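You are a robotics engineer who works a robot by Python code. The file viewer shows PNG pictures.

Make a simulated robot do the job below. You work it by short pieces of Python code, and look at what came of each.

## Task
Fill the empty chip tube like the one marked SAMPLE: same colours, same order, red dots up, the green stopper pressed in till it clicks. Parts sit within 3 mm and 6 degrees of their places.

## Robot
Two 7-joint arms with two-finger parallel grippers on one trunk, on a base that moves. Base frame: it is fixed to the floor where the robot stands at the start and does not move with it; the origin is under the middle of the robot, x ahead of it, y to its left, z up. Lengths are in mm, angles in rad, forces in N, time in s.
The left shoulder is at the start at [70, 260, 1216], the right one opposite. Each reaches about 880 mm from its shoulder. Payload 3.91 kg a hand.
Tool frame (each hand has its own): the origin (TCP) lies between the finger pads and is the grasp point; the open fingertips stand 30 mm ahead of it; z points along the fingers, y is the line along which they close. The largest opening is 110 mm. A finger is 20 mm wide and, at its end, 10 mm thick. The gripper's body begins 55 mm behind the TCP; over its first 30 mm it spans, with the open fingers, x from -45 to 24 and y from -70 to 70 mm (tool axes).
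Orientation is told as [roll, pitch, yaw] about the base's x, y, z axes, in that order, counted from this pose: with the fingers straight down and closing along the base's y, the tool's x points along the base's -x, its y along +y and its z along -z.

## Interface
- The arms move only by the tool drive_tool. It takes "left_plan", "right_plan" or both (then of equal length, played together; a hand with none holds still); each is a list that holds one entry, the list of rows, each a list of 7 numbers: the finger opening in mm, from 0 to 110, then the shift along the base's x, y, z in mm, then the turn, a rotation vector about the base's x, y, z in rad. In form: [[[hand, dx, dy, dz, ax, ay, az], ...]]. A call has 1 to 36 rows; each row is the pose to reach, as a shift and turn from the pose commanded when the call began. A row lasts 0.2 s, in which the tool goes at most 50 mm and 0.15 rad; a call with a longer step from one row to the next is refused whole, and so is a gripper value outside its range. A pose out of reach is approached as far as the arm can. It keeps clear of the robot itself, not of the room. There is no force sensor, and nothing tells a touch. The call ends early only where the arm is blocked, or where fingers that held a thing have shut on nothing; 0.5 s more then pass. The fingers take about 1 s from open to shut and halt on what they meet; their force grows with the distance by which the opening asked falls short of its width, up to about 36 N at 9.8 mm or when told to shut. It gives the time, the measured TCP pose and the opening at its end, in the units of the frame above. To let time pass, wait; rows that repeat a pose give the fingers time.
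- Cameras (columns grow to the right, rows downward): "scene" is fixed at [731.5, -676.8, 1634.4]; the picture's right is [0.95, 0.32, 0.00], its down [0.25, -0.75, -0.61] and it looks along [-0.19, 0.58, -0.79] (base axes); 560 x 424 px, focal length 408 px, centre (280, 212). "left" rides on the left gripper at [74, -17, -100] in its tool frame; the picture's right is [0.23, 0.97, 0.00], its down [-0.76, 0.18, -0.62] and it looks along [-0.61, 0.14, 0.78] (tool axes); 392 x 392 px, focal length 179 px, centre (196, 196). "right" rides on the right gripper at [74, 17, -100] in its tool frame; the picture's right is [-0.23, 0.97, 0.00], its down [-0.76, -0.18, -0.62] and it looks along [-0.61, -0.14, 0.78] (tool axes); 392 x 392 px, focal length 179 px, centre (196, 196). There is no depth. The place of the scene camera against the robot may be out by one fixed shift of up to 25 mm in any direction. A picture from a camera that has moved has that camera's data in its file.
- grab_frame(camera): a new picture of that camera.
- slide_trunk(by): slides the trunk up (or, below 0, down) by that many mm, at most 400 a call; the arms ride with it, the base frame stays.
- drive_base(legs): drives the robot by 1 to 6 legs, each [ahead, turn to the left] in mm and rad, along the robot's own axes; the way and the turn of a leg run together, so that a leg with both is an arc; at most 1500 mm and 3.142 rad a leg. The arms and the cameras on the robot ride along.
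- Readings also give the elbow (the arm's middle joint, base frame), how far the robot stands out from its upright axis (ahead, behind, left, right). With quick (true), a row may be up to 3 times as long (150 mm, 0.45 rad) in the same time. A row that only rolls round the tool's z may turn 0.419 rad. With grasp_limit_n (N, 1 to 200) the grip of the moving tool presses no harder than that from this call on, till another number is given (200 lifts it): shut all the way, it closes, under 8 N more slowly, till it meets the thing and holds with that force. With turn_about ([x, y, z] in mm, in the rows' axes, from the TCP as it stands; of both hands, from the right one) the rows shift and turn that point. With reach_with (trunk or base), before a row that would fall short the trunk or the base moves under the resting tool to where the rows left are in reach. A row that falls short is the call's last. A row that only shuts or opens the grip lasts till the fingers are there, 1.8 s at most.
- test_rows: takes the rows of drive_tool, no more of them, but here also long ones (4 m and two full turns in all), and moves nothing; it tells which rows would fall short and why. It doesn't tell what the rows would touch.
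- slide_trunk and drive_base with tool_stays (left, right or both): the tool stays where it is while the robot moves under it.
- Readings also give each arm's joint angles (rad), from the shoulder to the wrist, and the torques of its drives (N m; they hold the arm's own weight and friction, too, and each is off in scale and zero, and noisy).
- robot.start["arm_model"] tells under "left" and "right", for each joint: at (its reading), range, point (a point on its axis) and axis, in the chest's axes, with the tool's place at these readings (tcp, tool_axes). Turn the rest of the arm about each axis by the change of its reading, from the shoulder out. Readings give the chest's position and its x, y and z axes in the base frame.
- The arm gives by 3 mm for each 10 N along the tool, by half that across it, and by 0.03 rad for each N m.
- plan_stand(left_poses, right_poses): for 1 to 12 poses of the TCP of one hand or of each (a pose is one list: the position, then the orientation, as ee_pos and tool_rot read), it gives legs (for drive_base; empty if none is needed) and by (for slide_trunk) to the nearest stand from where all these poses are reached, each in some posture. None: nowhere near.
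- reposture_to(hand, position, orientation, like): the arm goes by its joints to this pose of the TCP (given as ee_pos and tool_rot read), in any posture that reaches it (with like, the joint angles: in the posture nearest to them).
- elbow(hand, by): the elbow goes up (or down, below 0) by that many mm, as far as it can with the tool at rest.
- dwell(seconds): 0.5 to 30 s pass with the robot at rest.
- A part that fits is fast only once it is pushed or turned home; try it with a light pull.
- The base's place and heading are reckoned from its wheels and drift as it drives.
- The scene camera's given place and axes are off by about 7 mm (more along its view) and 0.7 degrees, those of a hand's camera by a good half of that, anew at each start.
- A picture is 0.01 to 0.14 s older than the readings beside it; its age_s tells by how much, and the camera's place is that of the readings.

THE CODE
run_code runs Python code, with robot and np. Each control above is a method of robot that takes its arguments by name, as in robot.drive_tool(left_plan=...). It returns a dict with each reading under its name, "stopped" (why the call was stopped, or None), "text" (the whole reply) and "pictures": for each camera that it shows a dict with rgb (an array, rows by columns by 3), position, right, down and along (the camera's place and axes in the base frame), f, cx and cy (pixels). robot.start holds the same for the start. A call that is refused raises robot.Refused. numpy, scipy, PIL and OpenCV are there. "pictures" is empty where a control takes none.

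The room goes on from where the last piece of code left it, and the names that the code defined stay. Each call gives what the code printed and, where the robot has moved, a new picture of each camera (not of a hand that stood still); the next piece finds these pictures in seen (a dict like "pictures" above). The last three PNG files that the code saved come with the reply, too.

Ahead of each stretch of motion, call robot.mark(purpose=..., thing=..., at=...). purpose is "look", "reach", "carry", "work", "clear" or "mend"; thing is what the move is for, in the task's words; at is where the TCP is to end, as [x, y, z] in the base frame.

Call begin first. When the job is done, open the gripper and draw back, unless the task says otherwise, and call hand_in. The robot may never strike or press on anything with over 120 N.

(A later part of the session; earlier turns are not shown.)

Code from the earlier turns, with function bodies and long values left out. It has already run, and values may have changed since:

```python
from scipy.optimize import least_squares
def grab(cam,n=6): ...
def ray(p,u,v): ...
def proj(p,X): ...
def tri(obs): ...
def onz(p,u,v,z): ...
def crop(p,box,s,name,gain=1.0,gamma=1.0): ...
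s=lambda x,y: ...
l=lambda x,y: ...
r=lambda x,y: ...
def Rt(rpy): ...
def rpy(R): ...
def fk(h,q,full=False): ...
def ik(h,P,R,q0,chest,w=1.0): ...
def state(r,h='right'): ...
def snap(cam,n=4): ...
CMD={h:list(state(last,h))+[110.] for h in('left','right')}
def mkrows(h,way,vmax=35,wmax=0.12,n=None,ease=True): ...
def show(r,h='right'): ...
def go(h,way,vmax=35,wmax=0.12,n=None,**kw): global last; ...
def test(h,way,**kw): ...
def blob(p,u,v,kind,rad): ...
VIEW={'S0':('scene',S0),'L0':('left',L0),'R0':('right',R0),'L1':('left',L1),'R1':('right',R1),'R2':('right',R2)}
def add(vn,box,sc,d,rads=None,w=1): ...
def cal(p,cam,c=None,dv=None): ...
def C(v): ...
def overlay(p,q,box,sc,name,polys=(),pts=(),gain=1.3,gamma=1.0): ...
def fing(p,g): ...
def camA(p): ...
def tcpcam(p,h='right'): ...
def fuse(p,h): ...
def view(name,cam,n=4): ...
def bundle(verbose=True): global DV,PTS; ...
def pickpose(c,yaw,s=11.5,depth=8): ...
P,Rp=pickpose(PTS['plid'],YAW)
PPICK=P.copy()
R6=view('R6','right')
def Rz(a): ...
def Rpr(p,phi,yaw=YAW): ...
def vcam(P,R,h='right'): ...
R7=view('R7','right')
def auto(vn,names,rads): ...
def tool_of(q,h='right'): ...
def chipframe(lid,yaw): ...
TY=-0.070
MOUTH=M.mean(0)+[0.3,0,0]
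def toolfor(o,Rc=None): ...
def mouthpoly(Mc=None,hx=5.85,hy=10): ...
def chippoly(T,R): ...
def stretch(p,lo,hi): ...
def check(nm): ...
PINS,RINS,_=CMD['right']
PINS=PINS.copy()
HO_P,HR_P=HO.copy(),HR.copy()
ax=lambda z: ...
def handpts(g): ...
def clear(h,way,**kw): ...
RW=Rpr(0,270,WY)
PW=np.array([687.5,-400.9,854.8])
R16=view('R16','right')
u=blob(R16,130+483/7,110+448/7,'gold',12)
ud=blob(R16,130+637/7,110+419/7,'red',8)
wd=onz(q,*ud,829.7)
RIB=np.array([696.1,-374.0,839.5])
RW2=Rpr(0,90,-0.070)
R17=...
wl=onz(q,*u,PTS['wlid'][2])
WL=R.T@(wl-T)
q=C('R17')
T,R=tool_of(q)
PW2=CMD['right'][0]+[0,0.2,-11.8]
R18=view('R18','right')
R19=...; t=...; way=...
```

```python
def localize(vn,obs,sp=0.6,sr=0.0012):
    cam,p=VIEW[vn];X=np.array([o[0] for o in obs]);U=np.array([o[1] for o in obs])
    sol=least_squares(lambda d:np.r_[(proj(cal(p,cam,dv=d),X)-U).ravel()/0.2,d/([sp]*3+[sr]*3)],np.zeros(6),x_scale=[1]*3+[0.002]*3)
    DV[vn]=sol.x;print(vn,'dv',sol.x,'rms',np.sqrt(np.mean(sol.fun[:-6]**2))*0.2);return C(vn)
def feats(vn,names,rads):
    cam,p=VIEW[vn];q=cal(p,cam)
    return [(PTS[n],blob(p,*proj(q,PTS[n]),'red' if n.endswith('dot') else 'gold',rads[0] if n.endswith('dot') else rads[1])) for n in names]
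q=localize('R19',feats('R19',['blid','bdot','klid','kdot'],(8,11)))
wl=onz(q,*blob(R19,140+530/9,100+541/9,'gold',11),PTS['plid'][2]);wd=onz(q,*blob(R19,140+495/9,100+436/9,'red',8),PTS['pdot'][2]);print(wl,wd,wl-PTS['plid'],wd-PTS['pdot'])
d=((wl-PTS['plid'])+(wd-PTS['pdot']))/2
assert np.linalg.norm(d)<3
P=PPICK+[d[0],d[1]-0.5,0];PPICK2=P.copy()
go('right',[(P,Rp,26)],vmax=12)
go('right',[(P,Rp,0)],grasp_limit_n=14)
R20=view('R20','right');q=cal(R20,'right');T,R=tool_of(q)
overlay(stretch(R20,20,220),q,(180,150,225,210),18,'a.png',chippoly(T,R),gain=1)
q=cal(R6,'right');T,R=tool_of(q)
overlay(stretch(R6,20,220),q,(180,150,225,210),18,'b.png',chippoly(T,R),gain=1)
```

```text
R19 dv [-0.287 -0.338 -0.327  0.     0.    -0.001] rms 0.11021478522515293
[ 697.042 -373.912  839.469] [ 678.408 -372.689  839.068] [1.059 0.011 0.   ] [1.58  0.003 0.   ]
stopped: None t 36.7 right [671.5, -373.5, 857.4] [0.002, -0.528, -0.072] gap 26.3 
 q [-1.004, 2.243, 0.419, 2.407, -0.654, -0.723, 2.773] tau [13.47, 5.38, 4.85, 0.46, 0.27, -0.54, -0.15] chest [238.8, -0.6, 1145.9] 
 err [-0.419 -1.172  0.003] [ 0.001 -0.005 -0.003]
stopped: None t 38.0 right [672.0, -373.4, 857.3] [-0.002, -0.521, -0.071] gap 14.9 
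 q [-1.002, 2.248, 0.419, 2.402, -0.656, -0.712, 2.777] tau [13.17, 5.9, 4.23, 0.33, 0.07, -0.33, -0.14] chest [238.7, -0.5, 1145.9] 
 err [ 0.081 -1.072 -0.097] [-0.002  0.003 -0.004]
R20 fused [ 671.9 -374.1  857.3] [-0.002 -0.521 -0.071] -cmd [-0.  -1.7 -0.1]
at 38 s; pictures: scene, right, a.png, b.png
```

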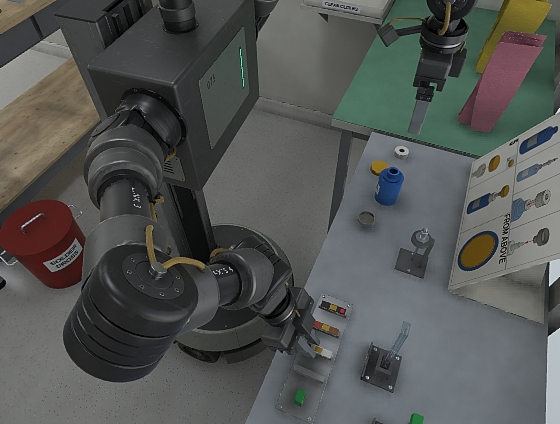

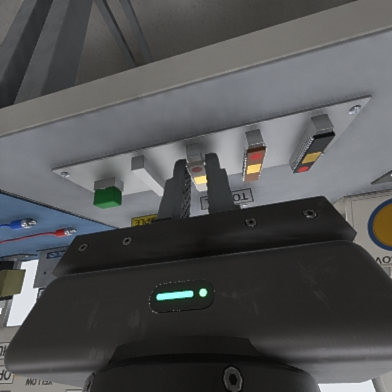

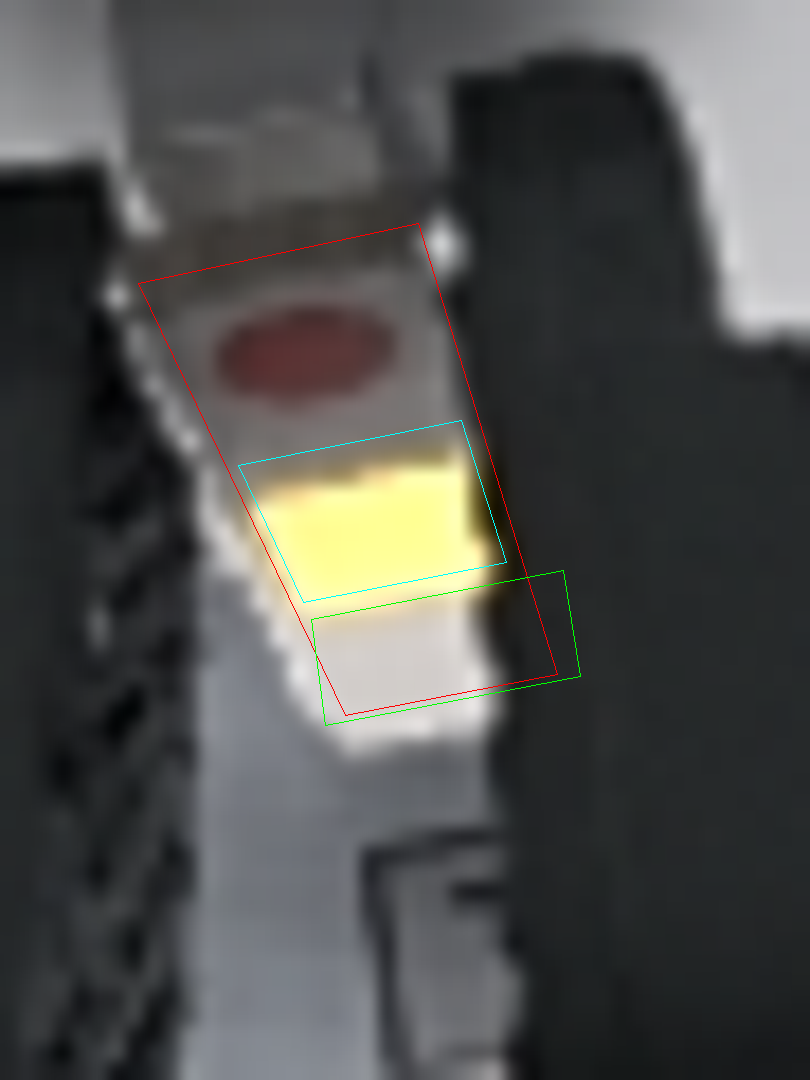

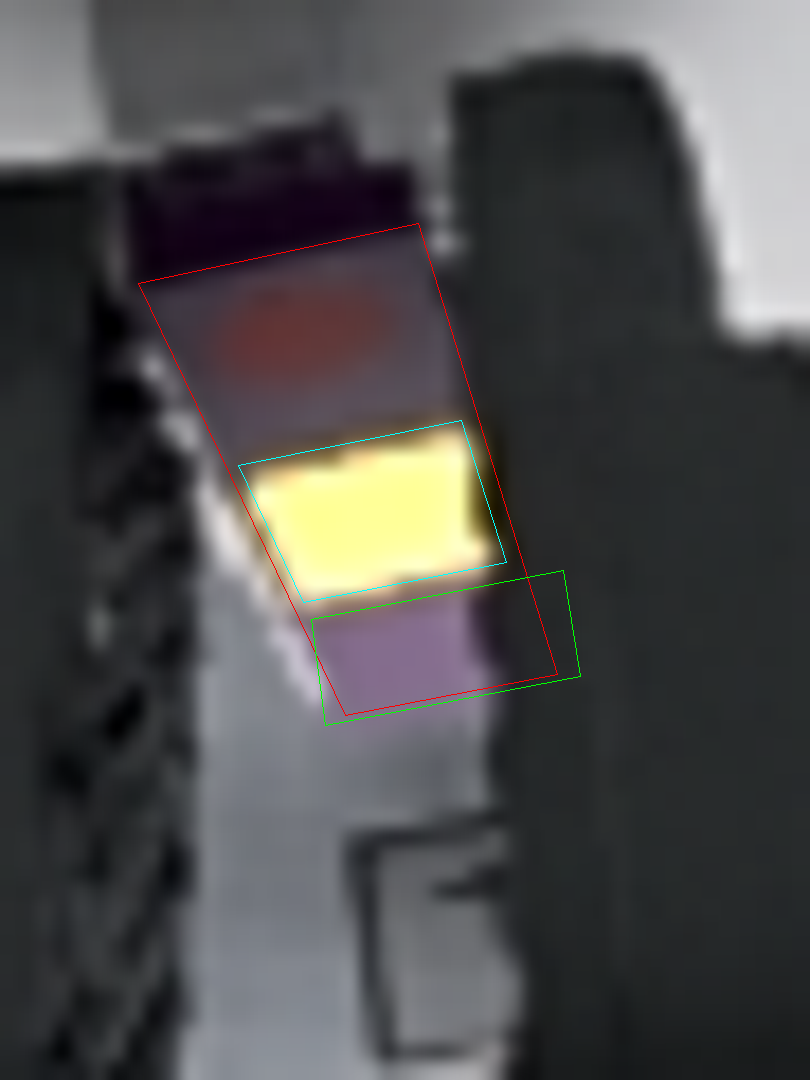

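```python
q=localize('R20',feats('R20',['blid','bdot','klid','kdot'],(8,11)));T20,Rr20=tool_of(q)
q6=C('R6');T6,Rr6=tool_of(q6)
def onx(p,u,v,x):
    o,d=ray(p,u,v);return o+d*(x-o[0])/d[0]
u6=blob(R6,196.6,168.3,'red',7),blob(R6,200.5,178.7,'gold',10);u20=blob(R20,197,169.6,'red',7),blob(R20,200.5,180,'gold',10);print(np.array(u6),np.array(u20))
a6=[onx(q6,*u6[0],PTS['pdot'][0]),onx(q6,*u6[1],PTS['plid'][0])];a20=[onx(q,*u20[0],wd[0]),onx(q,*u20[1],wl[0])]
print(a6,a20,T6,T20)
dd=[HR_P.T@(Rr20.T@(b-T20)-Rr6.T@(a-T6)) for a,b in zip(a6,a20)];print(dd)
dch=np.array([np.mean(dd,0)[0]-0.1,0,np.mean(dd,0)[2]])
HO=HO_P+HR_P@dch
P=PINS-Rz(TY)@dch+[0,0,23+5];print(P)
way=[(PPICK2+[1,0,25],Rp,0),([700,-370,950],Rpr(35,50),0),([742,-364,1038],Rpr(48,120),0),([778,-362,1078],Rpr(56,160),0),(P+[0,0,10],RINS,0)]
t=test('right',way,wmax=0.14)
if 'short' not in t['text'] and np.linalg.norm(dch)<2.5:
    robot.mark(purpose="carry",thing="white chip",at=list(P-[0,0,28]))
    rows=mkrows('right',way,wmax=0.14)
    for dz in(6,10): r_=list(rows[len(mkrows('right',way,wmax=0.14))-1]);r_[3]-=dz;rows.append(r_)
    last=robot.drive_tool(right_plan=[rows]);CMD['right']=[P,RINS,0];show(last)
    R21=check('R21')
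```

```text
R20 dv [ 0.862 -0.314 -0.551  0.     0.001  0.   ] rms 0.11172002140933537
[[196.282 167.634]
 [200.799 178.608]] [[196.732 169.735]
 [200.959 179.807]]
[array([ 676.827, -372.171,  838.607]), array([ 695.983, -373.241,  839.425])] [array([ 678.408, -373.448,  839.52 ]), array([ 697.042, -374.556,  839.761])] [ 670.469 -371.704  858.009] [ 671.551 -372.938  857.28 ]
[array([-1.679, -0.059, -0.594]), array([-1.202,  0.018, -0.075])]
[ 800.602 -360.603 1072.057]
25 rows: every row is in reach
stopped: None t 43.8 right [800.9, -360.6, 1070.6] [0.001, 1.042, 3.067] gap 14.9 
 q [-0.695, 2.246, 0.696, 2.311, -0.85, -0.724, -0.321] tau [13.22, 8.68, 6.24, -2.93, 0.44, -0.82, -0.07] chest [238.9, -0.7, 1145.5] 
 err [ 0.298  0.003 -1.457] [-0.     0.002 -0.003]
R21 fused [ 800.9 -361.3 1071.4] [0.001 1.043 3.068] -cmd [ 0.3 -0.7 -0.6]
chip end - mouth [-0.24 -0.53  3.32] [-0.001  0.002 -0.072]
at 44 s; pictures: scene, right, a.png, b.png, c.png
```

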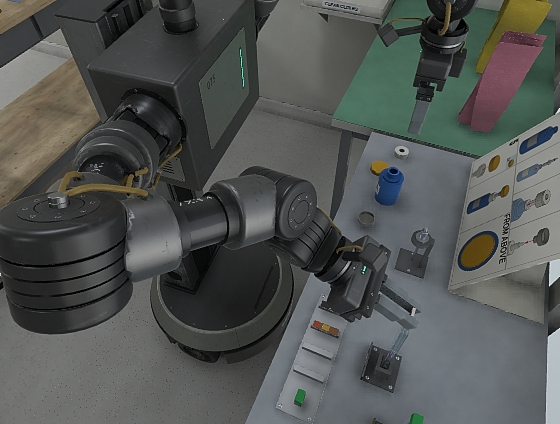

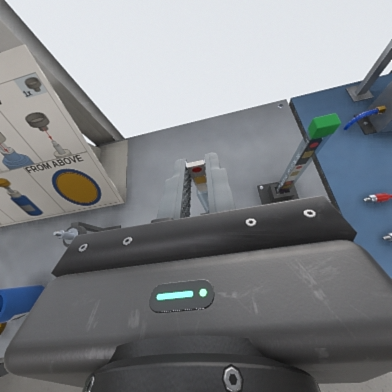

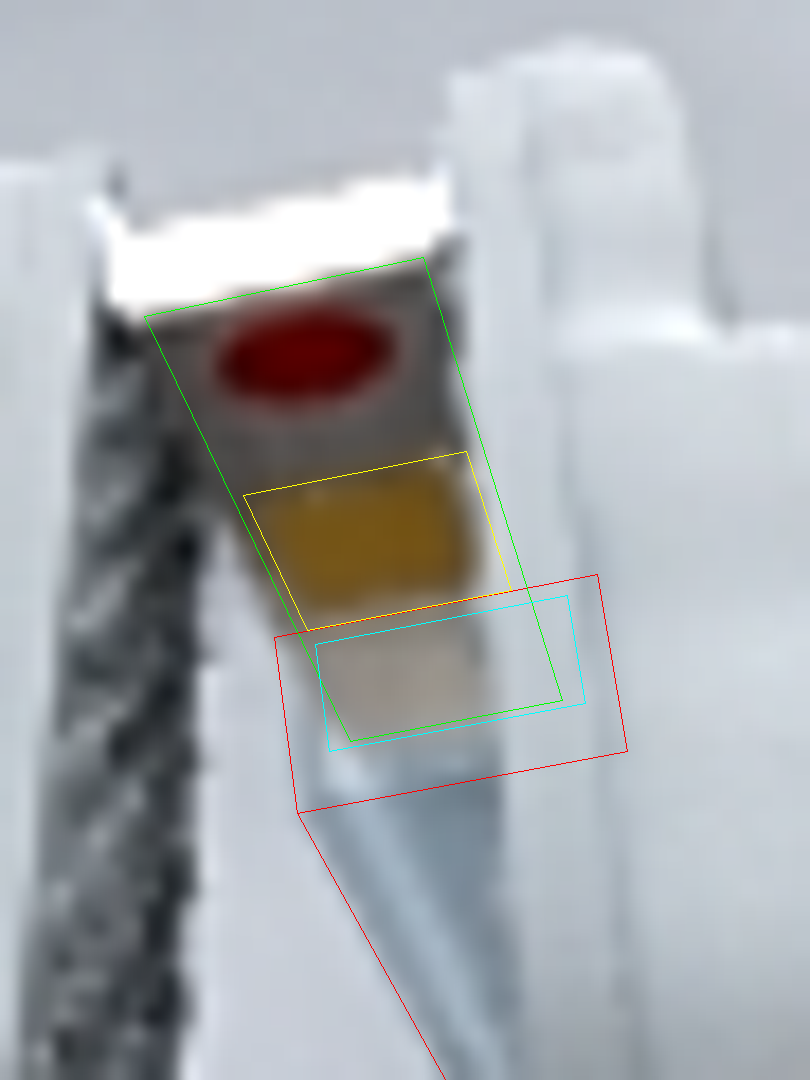

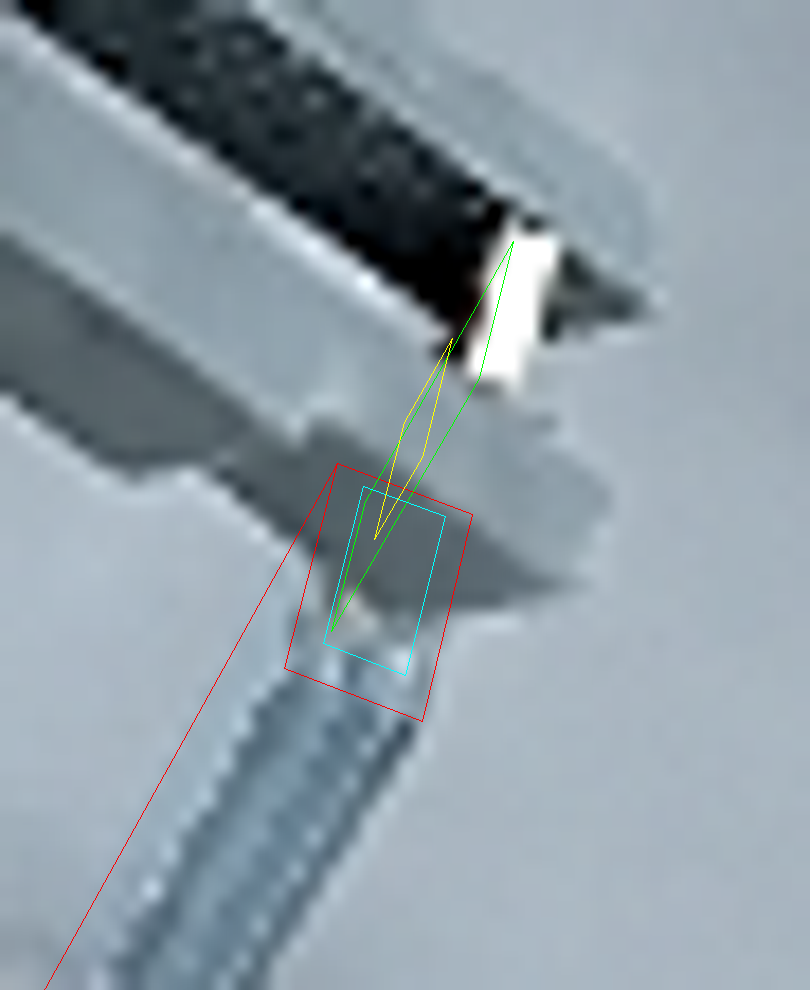

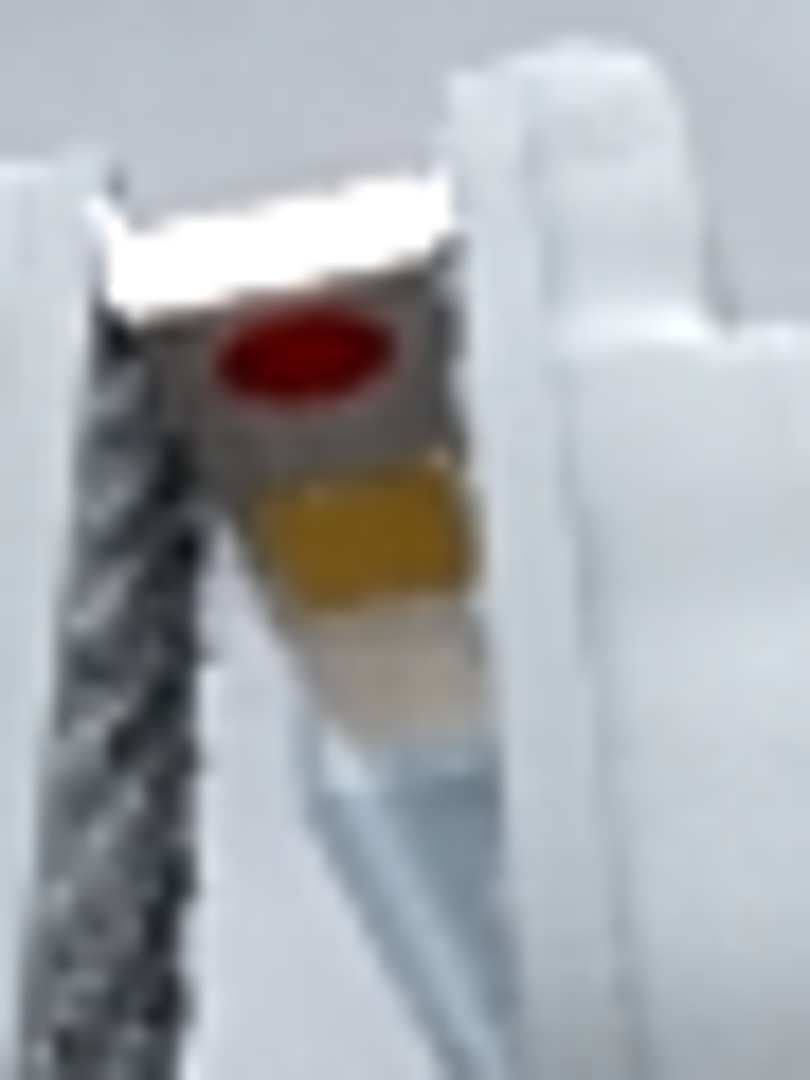

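```python
P,R,_=CMD['right'];P=P+[0.2,0,-26.5]
go('right',[(P,R,0)],vmax=5)
R22=check('R22')
```

```text
stopped: None t 45.5 right [799.9, -361.3, 1045.6] [0.0, 1.042, 3.067] gap 14.9 
 q [-0.768, 2.231, 0.684, 2.311, -0.794, -0.798, -0.367] tau [13.69, 7.28, 6.31, -2.31, 0.46, -0.91, -0.13] chest [239.0, -0.4, 1145.5] 
 err [-0.902 -0.697  0.043] [ 0.     0.002 -0.002]
R22 fused [ 801.1 -361.6 1045.8] [0.002 1.042 3.068] -cmd [ 0.3 -1.   0.2]
chip end - mouth [ -0.003  -0.808 -22.293] [-0.001  0.002 -0.072]
at 46 s; pictures: scene, right, a.png, b.png, c.png
```

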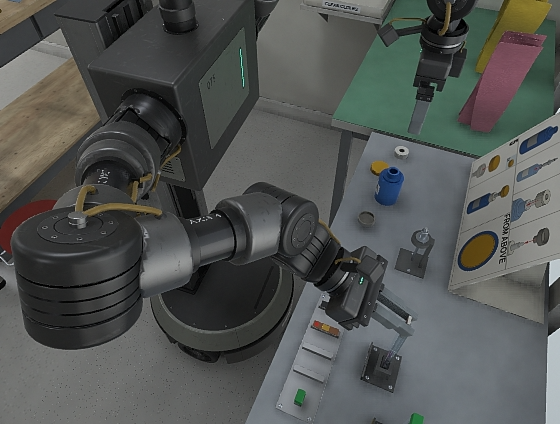

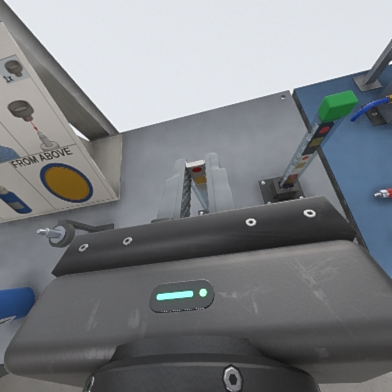

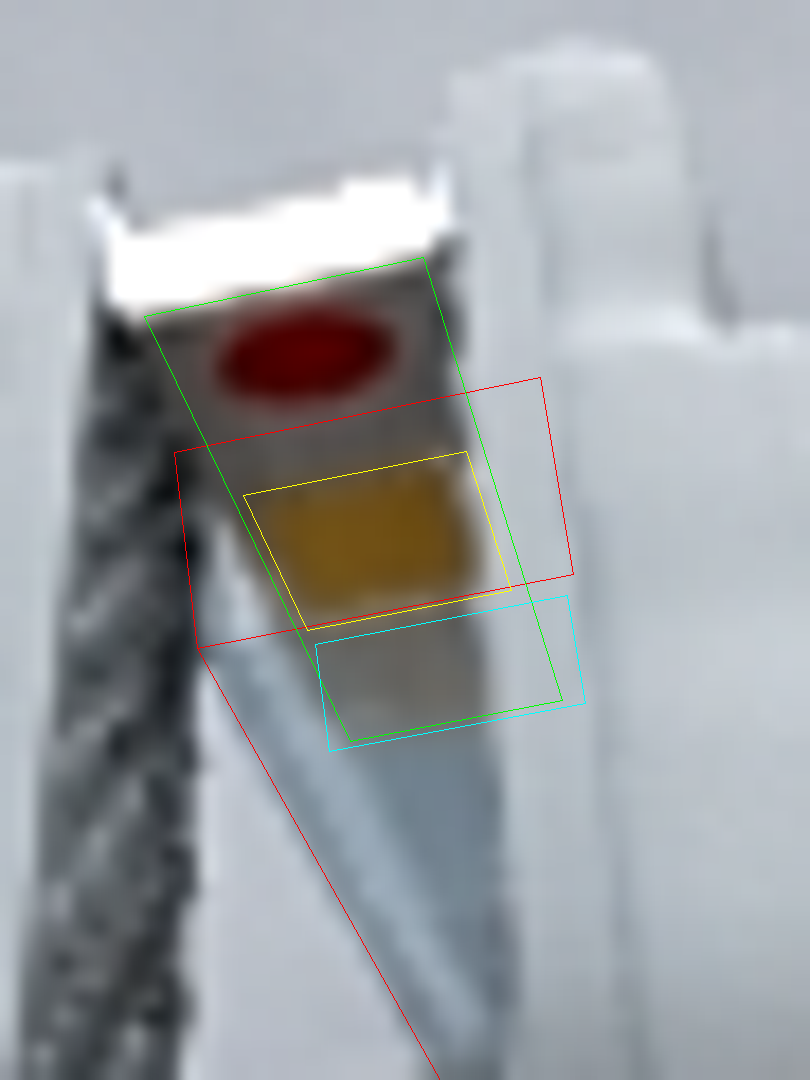

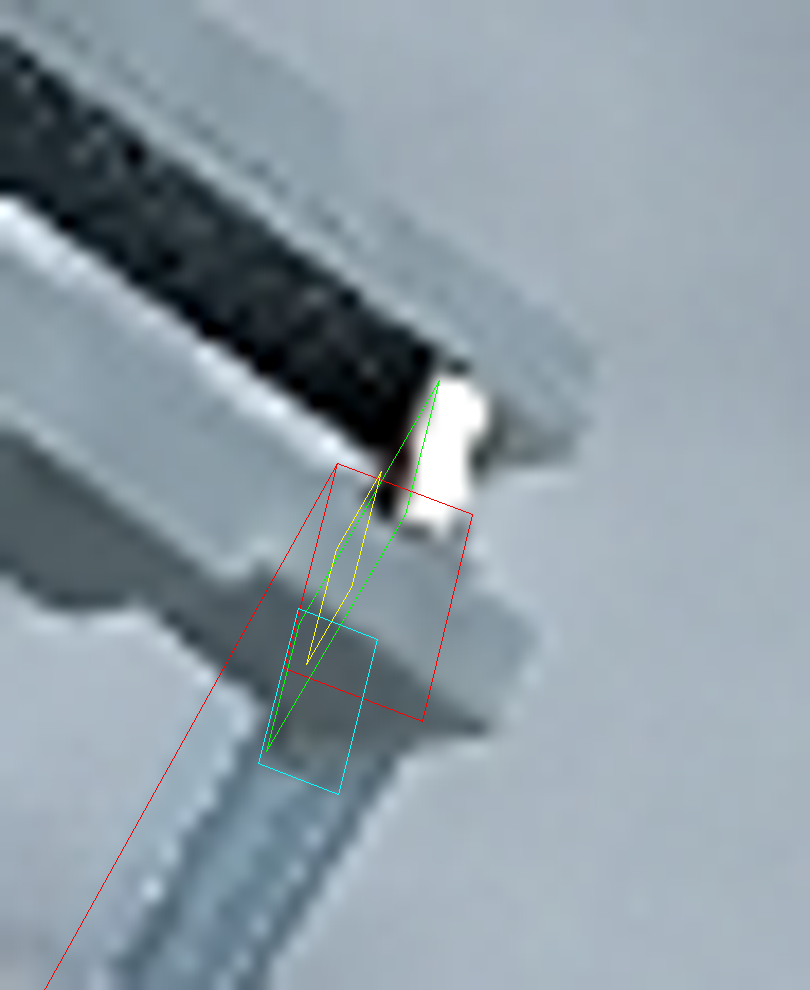

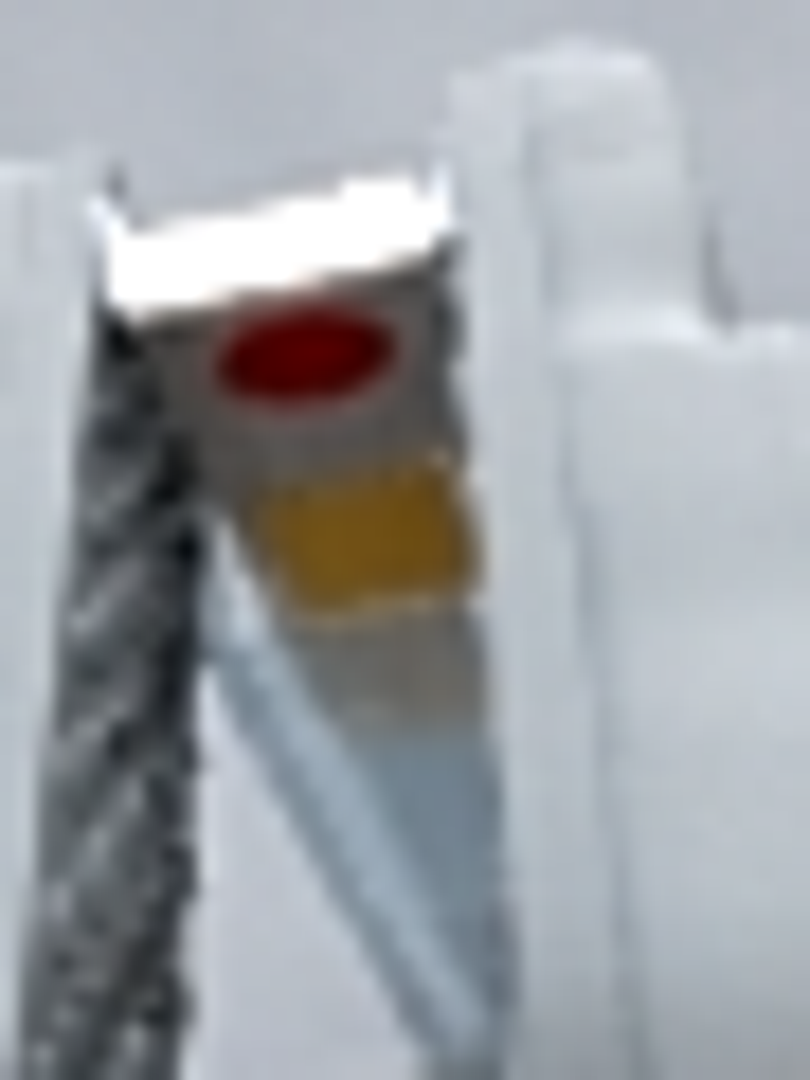

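```python
robot.mark(purpose="clear",thing="white chip",at=list(P))
go('right',[(P,R,26)])
R23=view('R23','right');crop(R23,(170,70,380,230),5,'a.png',gain=1.3)
print('sample top chip rgb',R7['rgb'][2:5,224:228].mean((0,1)),'brown',R7['rgb'][192:196,284:288].mean((0,1)))
def pickfar(c,yaw,t,s=13,depth=8):
    R=Rpr(-t,180,yaw);F=c+s*np.array([np.cos(yaw),np.sin(yaw),0])-[0,0,depth]
    return F-30*R[:,2],R
qn=np.array(last['right_joint angles'])
for t_ in(0,5,10,15,20):
    Pk,Rk=pickfar(PTS['klid'],-0.07,t_)
    Ri=Rpr(90-t_,180,-0.07);Pi=MOUTH+[4.3,0,25.4+13-22]-30*Ri[:,2]
    print('t',t_,Pk,Pi)
    for hz in(1146,1100,1060):
        a,e=ik('right',Pk,Rk,qn,np.array([239,0,hz*1.]),w=0.3);b,e2=ik('right',Pi,Ri,qn,np.array([239,0,hz*1.]),w=0.3)
        print('  ',hz,a,round(e,1),b,round(e2,1))
    way=[(CMD['right'][0]+[-35,5,8],Rpr(50,180),26),([715,-310,980],Rpr(15,180),26),(Pk+[0,0,25],Rk,26),(Pk,Rk,26)]
    clear('right',way,wmax=0.14);test('right',way,wmax=0.14);test('right',[(Pi,Ri,26)])
```

```text
stopped: None t 46.3 right [799.7, -361.6, 1045.5] [0.0, 1.042, 3.067] gap 25.9 
 q [-0.768, 2.231, 0.684, 2.311, -0.792, -0.796, -0.368] tau [13.94, 7.58, 6.6, -2.28, 0.42, -0.82, -0.12] chest [238.7, -0.4, 1145.5] 
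 err [-1.102 -0.997 -0.057] [ 0.     0.002 -0.002]
R23 fused [ 800.8 -361.9 1045.7] [0.001 1.042 3.068] -cmd [ 0.  -1.3  0.1]
sample top chip rgb [31.5   32.354 33.562] brown [115.703  78.641  56.016]
t 0 [ 715.317 -281.192  861.624] [ 796.493 -360.641 1032.114]
   1146 [-1.151  2.556  0.793  2.009 -0.949  0.105 -0.183] 0.1 [-1.076  2.499  0.521  2.348 -1.22  -1.755  0.446] 0.1
   1100 [-1.064  2.53   0.852  2.036 -1.029  0.192 -0.173] 0.0 [-0.938  2.5    0.534  2.402 -1.299 -1.639  0.499] 0.1
   1060 [-0.988  2.516  0.897  2.044 -1.091  0.278 -0.174] 0.0 [-1.152  2.143  0.518  2.429  1.451 -1.121 -2.42 ] 1.3
clearance tube,sample,holder,tray:
 [[ 14.  35.  45.  58.  72.  83.  69.  42.  24.  22.  22.]
 [105. 118. 133. 150. 157. 157. 157. 153. 156. 156. 156.]
 [175. 176. 170. 160. 147. 131. 112.  90.  73.  69.  69.]
 [203. 204. 196. 181. 161. 140. 118.  89.  57.  25.   9.]]
11 rows: every row is in reach
6 rows: right hand would fall short: row 4, 5, 6 (row 4: joint 1 at its end (1 is at the shoulder); short by 2.0 mm and 0.087 rad; another posture of the arm reaches the last pose; with reach_with the robot looks for a place from which the rows are in reach)
t 5 [ 717.926 -281.375  861.51 ] [ 796.607 -360.649 1034.729]
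   1146 [-1.152  2.566  0.785  1.942 -0.956  0.224 -0.232] 4.7 [-1.027  2.545  0.503  2.372 -1.329 -1.634  0.586] 0.2
   1100 [-1.083  2.551  0.857  1.955 -1.053  0.305 -0.227] 0.1 [-1.152  2.162  0.437  2.413  1.376 -1.133 -2.293] 1.0
   1060 [-1.009  2.54   0.897  1.962 -1.116  0.384 -0.232] 0.0 [-0.767  2.076  0.42   2.409  0.418 -1.185 -1.478] 0.1
clearance tube,sample,holder,tray:
 [[ 14.  35.  45.  58.  72.  83.  67.  37.  18.  17.  17.]
 [105. 118. 133. 150. 157. 157. 156. 150. 152. 152. 152.]
 [175. 176. 170. 160. 147. 131. 112.  89.  73.  69.  66.]
 [203. 204. 196. 181. 161. 140. 118.  90.  57.  24.   8.]]
11 rows: right hand would fall short: row 11 (row 11: joint 1, 2 at its end (1 is at the shoulder); short by 7.0 mm and 0.0 rad; another posture of the arm reaches the last pose; with reach_with the robot looks for a place from which the rows are in reach)
5 rows: right hand would fall short: row 4, 5 (row 4: joint 1 at its end (1 is at the shoulder); short by 3.0 mm and 0.105 rad; another posture of the arm reaches the last pose; with reach_with the robot looks for a place from which the rows are in reach)
t 10 [ 720.514 -281.557  861.169] [ 796.948 -360.673 1037.324]
   1146 [-1.152  2.566  0.778  1.887 -0.967  0.331 -0.28 ] 13.7 [-1.152  2.225  0.31   2.381  1.348 -1.132 -2.151] 0.9
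   1100 [-1.124  2.566  0.894  1.866 -1.117  0.405 -0.294] 0.1 [-0.785  2.12   0.371  2.396  0.326 -1.174 -1.337] 0.0
   1060 [-1.038  2.566  0.903  1.875 -1.156  0.485 -0.297] 0.1 [-0.623  2.162  0.527  2.4   -0.4   -1.105 -0.698] 0.0
clearance tube,sample,holder,tray:
 [[ 15.  36.  46.  60.  74.  84.  60.  29.  15.  16.  16.]
 [105. 119. 135. 153. 157. 157. 153. 148. 149. 145. 145.]
 [175. 176. 169. 158. 145. 127. 108.  87.  72.  68.  63.]
 [203. 203. 194. 178. 157. 135. 113.  87.  56.  24.   7.]]
11 rows: right hand would fall short: row 10, 11 (row 10: joint 1, 2 at its end (1 is at the shoulder); short by 7.0 mm and 0.017 rad; another posture of the arm reaches the last pose; with reach_with the robot looks for a place from which the rows are in reach)
4 rows: every row is in reach
t 15 [ 723.063 -281.735  860.602] [ 797.513 -360.713 1039.879]
   1146 [-1.152  2.566  0.768  1.841 -0.98   0.427 -0.323] 24.3 [-0.852  2.173  0.319  2.369  0.352 -1.159 -1.29 ] 0.0
   1100 [-1.152  2.566  0.918  1.798 -1.172  0.491 -0.36 ] 7.3 [-0.685  2.187  0.502  2.386 -0.395 -1.084 -0.672] 0.0
   1060 [-1.129  2.566  1.021  1.768 -1.312  0.546 -0.399] 0.2 [-0.612  2.195  0.637  2.385 -0.708 -0.971 -0.437] 0.0
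clearance tube,sample,holder,tray:
 [[ 14.  35.  45.  58.  73.  83.  67.  39.  16.  14.  15.  15.]
 [105. 118. 134. 151. 157. 157. 155. 147. 145. 143. 137. 137.]
 [175. 176. 170. 158. 146. 129. 112.  96.  80.  71.  65.  60.]
 [203. 204. 195. 179. 159. 138. 119.  99.  77.  51.  23.   7.]]
12 rows: right hand would fall short: row 11, 12 (row 11: joint 1, 2 at its end (1 is at the shoulder); short by 20.0 mm and 0.07 rad; another posture of the arm reaches the last pose; with reach_with the robot looks for a place from which the rows are in reach)
4 rows: every row is in reach
t 20 [ 725.553 -281.91   859.815] [ 798.298 -360.768 1042.375]
   1146 [-1.152  2.566  0.755  1.802 -0.993  0.515 -0.36 ] 36.2 [-0.765  2.214  0.459  2.36  -0.32  -1.069 -0.699] 0.0
   1100 [-1.152  2.566  0.899  1.757 -1.184  0.574 -0.409] 19.8 [-0.673  2.213  0.607  2.369 -0.676 -0.95  -0.441] 0.0
   1060 [-1.152  2.566  1.03   1.712 -1.362  0.613 -0.466] 10.6 [-0.6    2.21   0.704  2.359 -0.842 -0.828 -0.346] 0.0
clearance tube,sample,holder,tray:
 [[ 15.  36.  46.  62.  76.  85.  57.  30.  12.  14.  15.  15.]
 [105. 120. 136. 155. 158. 157. 151. 145. 144. 136. 131. 131.]
 [175. 176. 168. 155. 141. 123. 107.  92.  79.  71.  63.  56.]
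 [203. 203. 193. 174. 152. 131. 113.  95.  74.  51.  23.   6.]]
12 rows: right hand would fall short: row 10, 11, 12 (row 10: joint 1, 2 at its end (1 is at the shoulder); short by 5.0 mm and 0.035 rad; another posture of the arm reaches the last pose; with reach_with the robot looks for a place from which the rows are in reach)
2 rows: every row is in reach
at 46 s; pictures: scene, right, a.png
```

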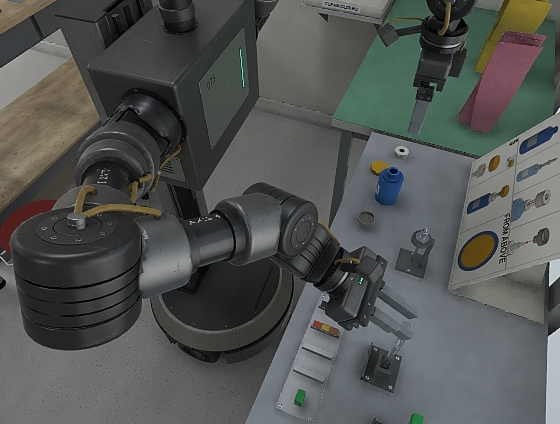

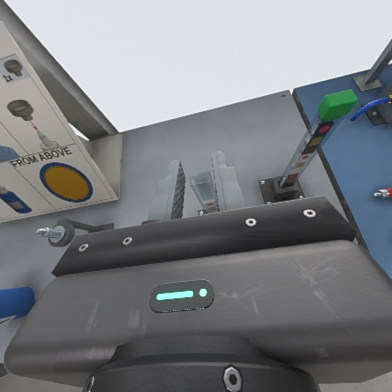

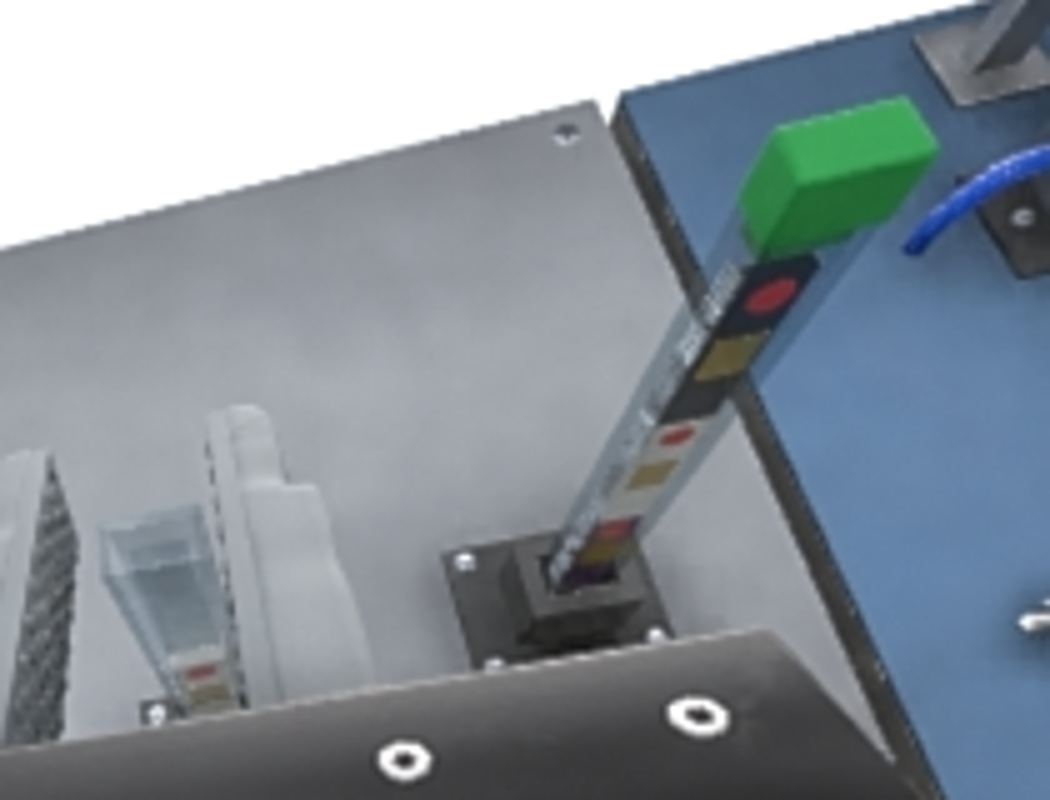

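```python
TK=13
Pk,Rk=pickfar(PTS['klid'],-0.07,TK,s=14,depth=8.5);print(Pk)
way=[(CMD['right'][0]+[-32,5,8],Rpr(52,180),26),([715,-283,1035],Rpr(8,180),26)]
clear('right',way,wmax=0.14);t=test('right',way,wmax=0.14)
if 'short' not in t['text']:
    robot.mark(purpose="reach",thing="black chip",at=list(Pk))
    go('right',way,wmax=0.14)
    last=robot.slide_trunk(by=-85)
    for h in CMD: CMD[h][0]=CMD[h][0]+[0,0,-85]
    show(last)
    R24=view('R24','right');S24=snap('scene')
    crop(S24,(270,200,450,400),5,'a.png',gain=1.6)
    crop(R24,(130,0,392,230),4,'b.png',gain=1.2)
    way=[(Pk+[2,0,24],Rk,26),(Pk,Rk,26)]
    clear('right',way,wmax=0.14);t=test('right',way,wmax=0.14)
```

```text
[ 723.047 -281.734  860.356]
clearance tube,sample,holder,tray:
 [[ 17.  36.  47.  59.  71.  82.  94. 100.]
 [106. 121. 136. 152. 169. 174. 178. 179.]
 [175. 177. 176. 177. 179. 178. 173. 170.]
 [203. 204. 202. 199. 196. 192. 185. 181.]]
8 rows: every row is in reach
stopped: None t 48.4 right [714.7, -282.7, 1037.0] [-0.005, 0.139, 3.072] gap 25.9 
 q [-0.752, 2.498, 0.908, 2.119, -1.117, 0.339, -0.131] tau [15.51, 3.8, 5.45, -3.6, -0.02, -0.28, -0.12] chest [238.8, -0.4, 1146.2] 
 err [-0.3  0.3  2. ] [ 0.005  0.    -0.001]
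stopped: None t 50.0 right [714.4, -282.2, 953.3] [-0.002, 0.141, 3.074] gap 25.9 
 q [-0.749, 2.496, 0.906, 2.119, -1.115, 0.339, -0.133] tau [14.66, 4.76, 5.24, -3.61, 0.0, -0.28, -0.05] chest [237.9, 0.8, 1059.5] 
 err [-0.6  0.8  3.3] [ 0.002 -0.002  0.001]
R24 fused [ 714.6 -282.8  953. ] [-0.002  0.141  3.075] -cmd [-0.4  0.2  3. ]
clearance tube,sample,holder,tray:
 [[ 40.  20.  16.  15.  15.]
 [159. 152. 145. 139. 140.]
 [ 89.  76.  67.  63.  61.]
 [ 89.  70.  47.  21.   6.]]
5 rows: every row is in reach
at 50 s; pictures: scene, right, left, a.png, b.png
```

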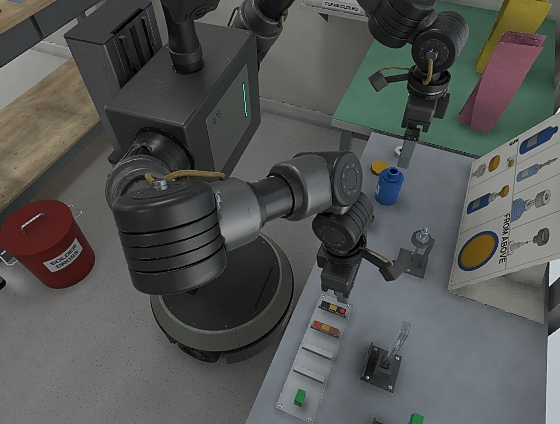

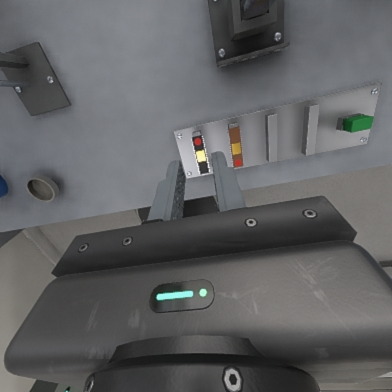

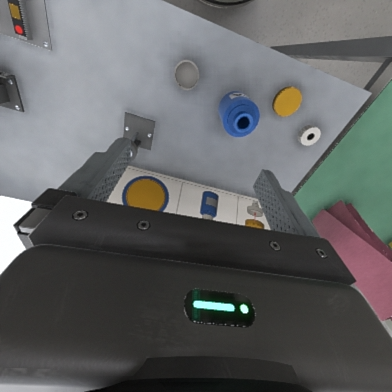

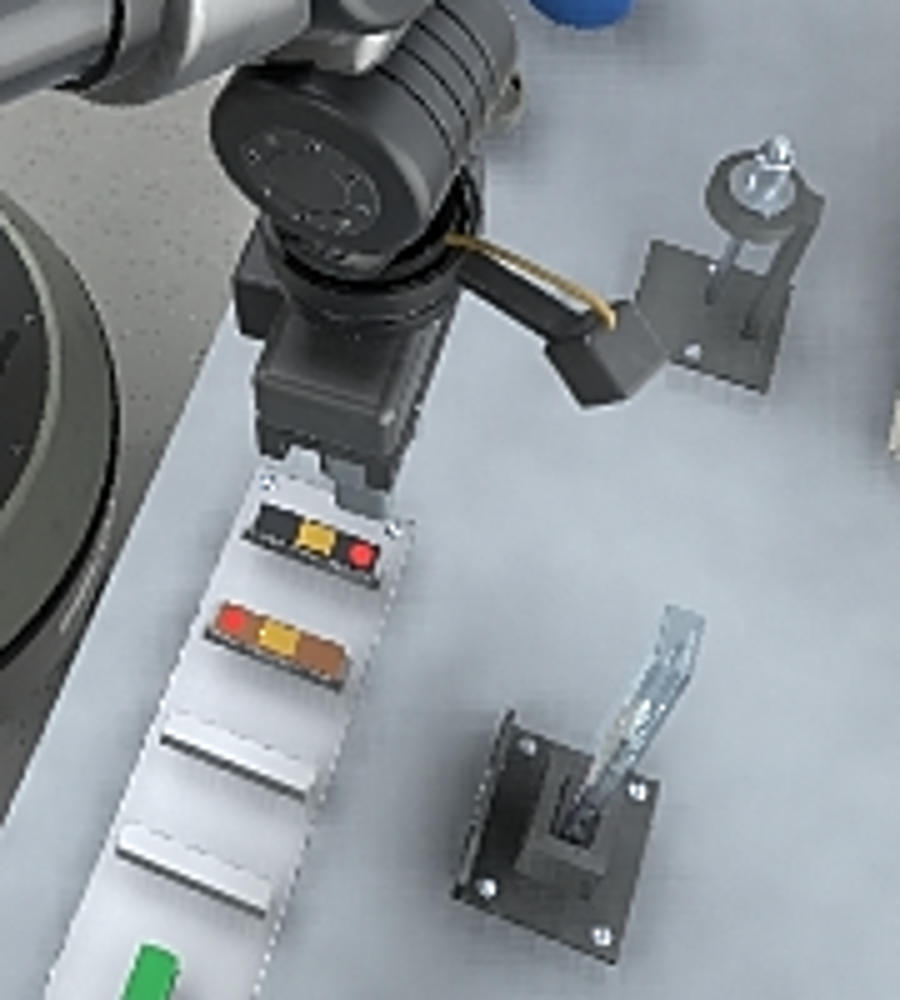

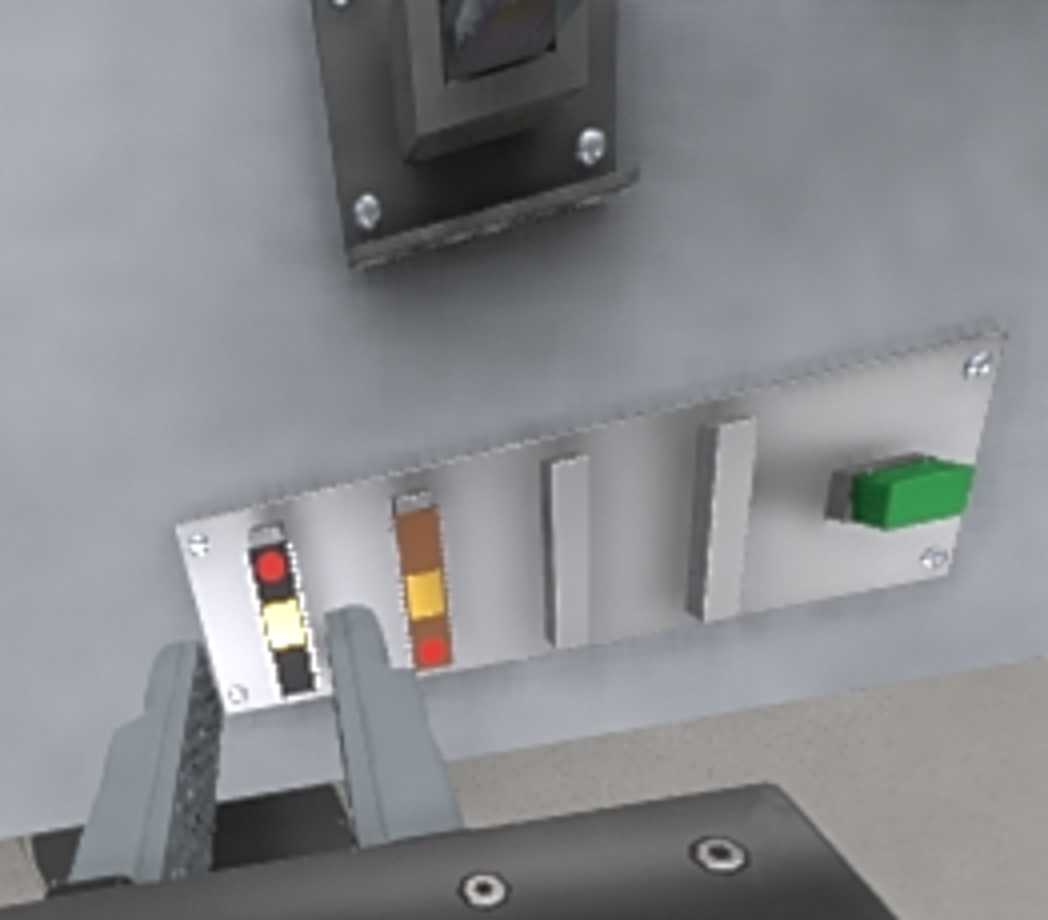

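```python
CMD['right'][0]=CMD['right'][0]+[0,0,2]
add('R24',(130,0),4,dict(kdot=(271,565),blid=(425,594),bdot=(432,650),s2=(198,545),s1=(238,693),s4=(977,365),s3=(933,558),h1=(367,212),h3=(591,146)),(5.5,8))
go('right',[(Pk+[2,0,22],Rk,26)],vmax=25)
R25=view('R25','right')
auto('R25',['kdot','klid','blid','bdot'],(8,12))
bundle(False);print({k:PTS[k] for k in('kdot','klid','blid')})
print(tool_of(C('R25'))[0]-CMD['right'][0])
crop(R25,(140,80,290,210),7,'a.png',gain=1.2)
```

```text
stopped: None t 51.4 right [724.6, -281.4, 881.4] [0.0, -0.227, 3.072] gap 25.9 
 q [-1.084, 2.559, 1.028, 1.789, -1.318, 0.55, -0.384] tau [19.9, 2.99, 5.93, -2.26, -0.19, 0.01, -0.07] chest [237.8, -0.7, 1060.6] 
 err [-0.447  0.334 -0.956] [0. 0. 0.]
R25 fused [ 725.4 -282.1  881. ] [-0.    -0.227  3.072] -cmd [ 0.4 -0.3 -1.4]
moved R25 blid 0.28718236164459654 0.8849423586398188
moved R25 bdot 0.09735896993103665 0.9083297648586495
scene [-1.281 -3.743 21.301] [ 12.619 -14.827  -8.181] sd [2.815 1.968 1.822] [2.385 3.188 2.259]
left [-1.04   2.449 -4.26 ] [-5.451 -0.592 -7.163] sd [1.543 2.012 1.785] [3.481 2.706 3.169]
right [-1.133  4.893 -9.025] [ 1.724 -0.695 -1.857] sd [0.292 0.354 0.445] [1.438 1.401 1.489]
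L0 rms 0.2 dv [-0.44  -0.461  0.024] [-1.35   0.686  0.53 ]
L1 rms 0.15 dv [-0.022  0.07  -0.04 ] [-0.156 -0.096 -0.388]
R0 rms 0.18 dv [0.17  0.212 0.177] [-0.397  0.052 -0.761]
R1 rms 0.17 dv [0.047 0.65  0.07 ] [-1.771 -0.002  0.955]
R12 rms 0.1 dv [-0.207  0.702  0.143] [-0.711 -0.214 -0.071]
R14 rms 0.22 dv [ 0.139 -0.301  0.142] [ 0.3   -0.126  0.469]
R16 rms 0.13 dv [-0.11  -0.231 -0.398] [ 0.287 -0.26   0.144]
R17 rms 0.1 dv [ 0.603  0.152 -0.029] [-0.18   0.6   -0.069]
R2 rms 0.16 dv [-0.69   0.477 -0.061] [ 0.033 -0.152 -1.229]
R24 rms 0.1 dv [ 0.029 -0.846 -0.286] [ 1.25  -0.434 -0.393]
R25 rms 0.06 dv [-0.103 -0.307  0.035] [ 0.298 -0.096 -0.102]
R3 rms 0.19 dv [ 0.53  -0.179 -0.255] [ 0.618 -0.006  0.701]
R4 rms 0.25 dv [-0.148 -0.325 -0.228] [-0.009  0.011 -0.071]
R5 rms 0.14 dv [-0.093  0.141  0.163] [-0.088  0.069 -0.827]
R6 rms 0.05 dv [-0.316  0.62  -0.187] [-0.46  -0.152  0.006]
R7 rms 0.14 dv [ 0.504 -0.152  0.06 ] [0.297 0.923 0.278]
S0 rms 0.18 dv [-0. -0.  0.] [ 0. -0. -0.]
{'kdot': array([ 721.328, -281.638,  839.989]), 'klid': array([ 701.984, -280.282,  839.739]), 'blid': array([ 698.774, -327.112,  839.821])}
[ 0.588 -0.28  -1.662]
at 51 s; pictures: scene, right, a.png
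```

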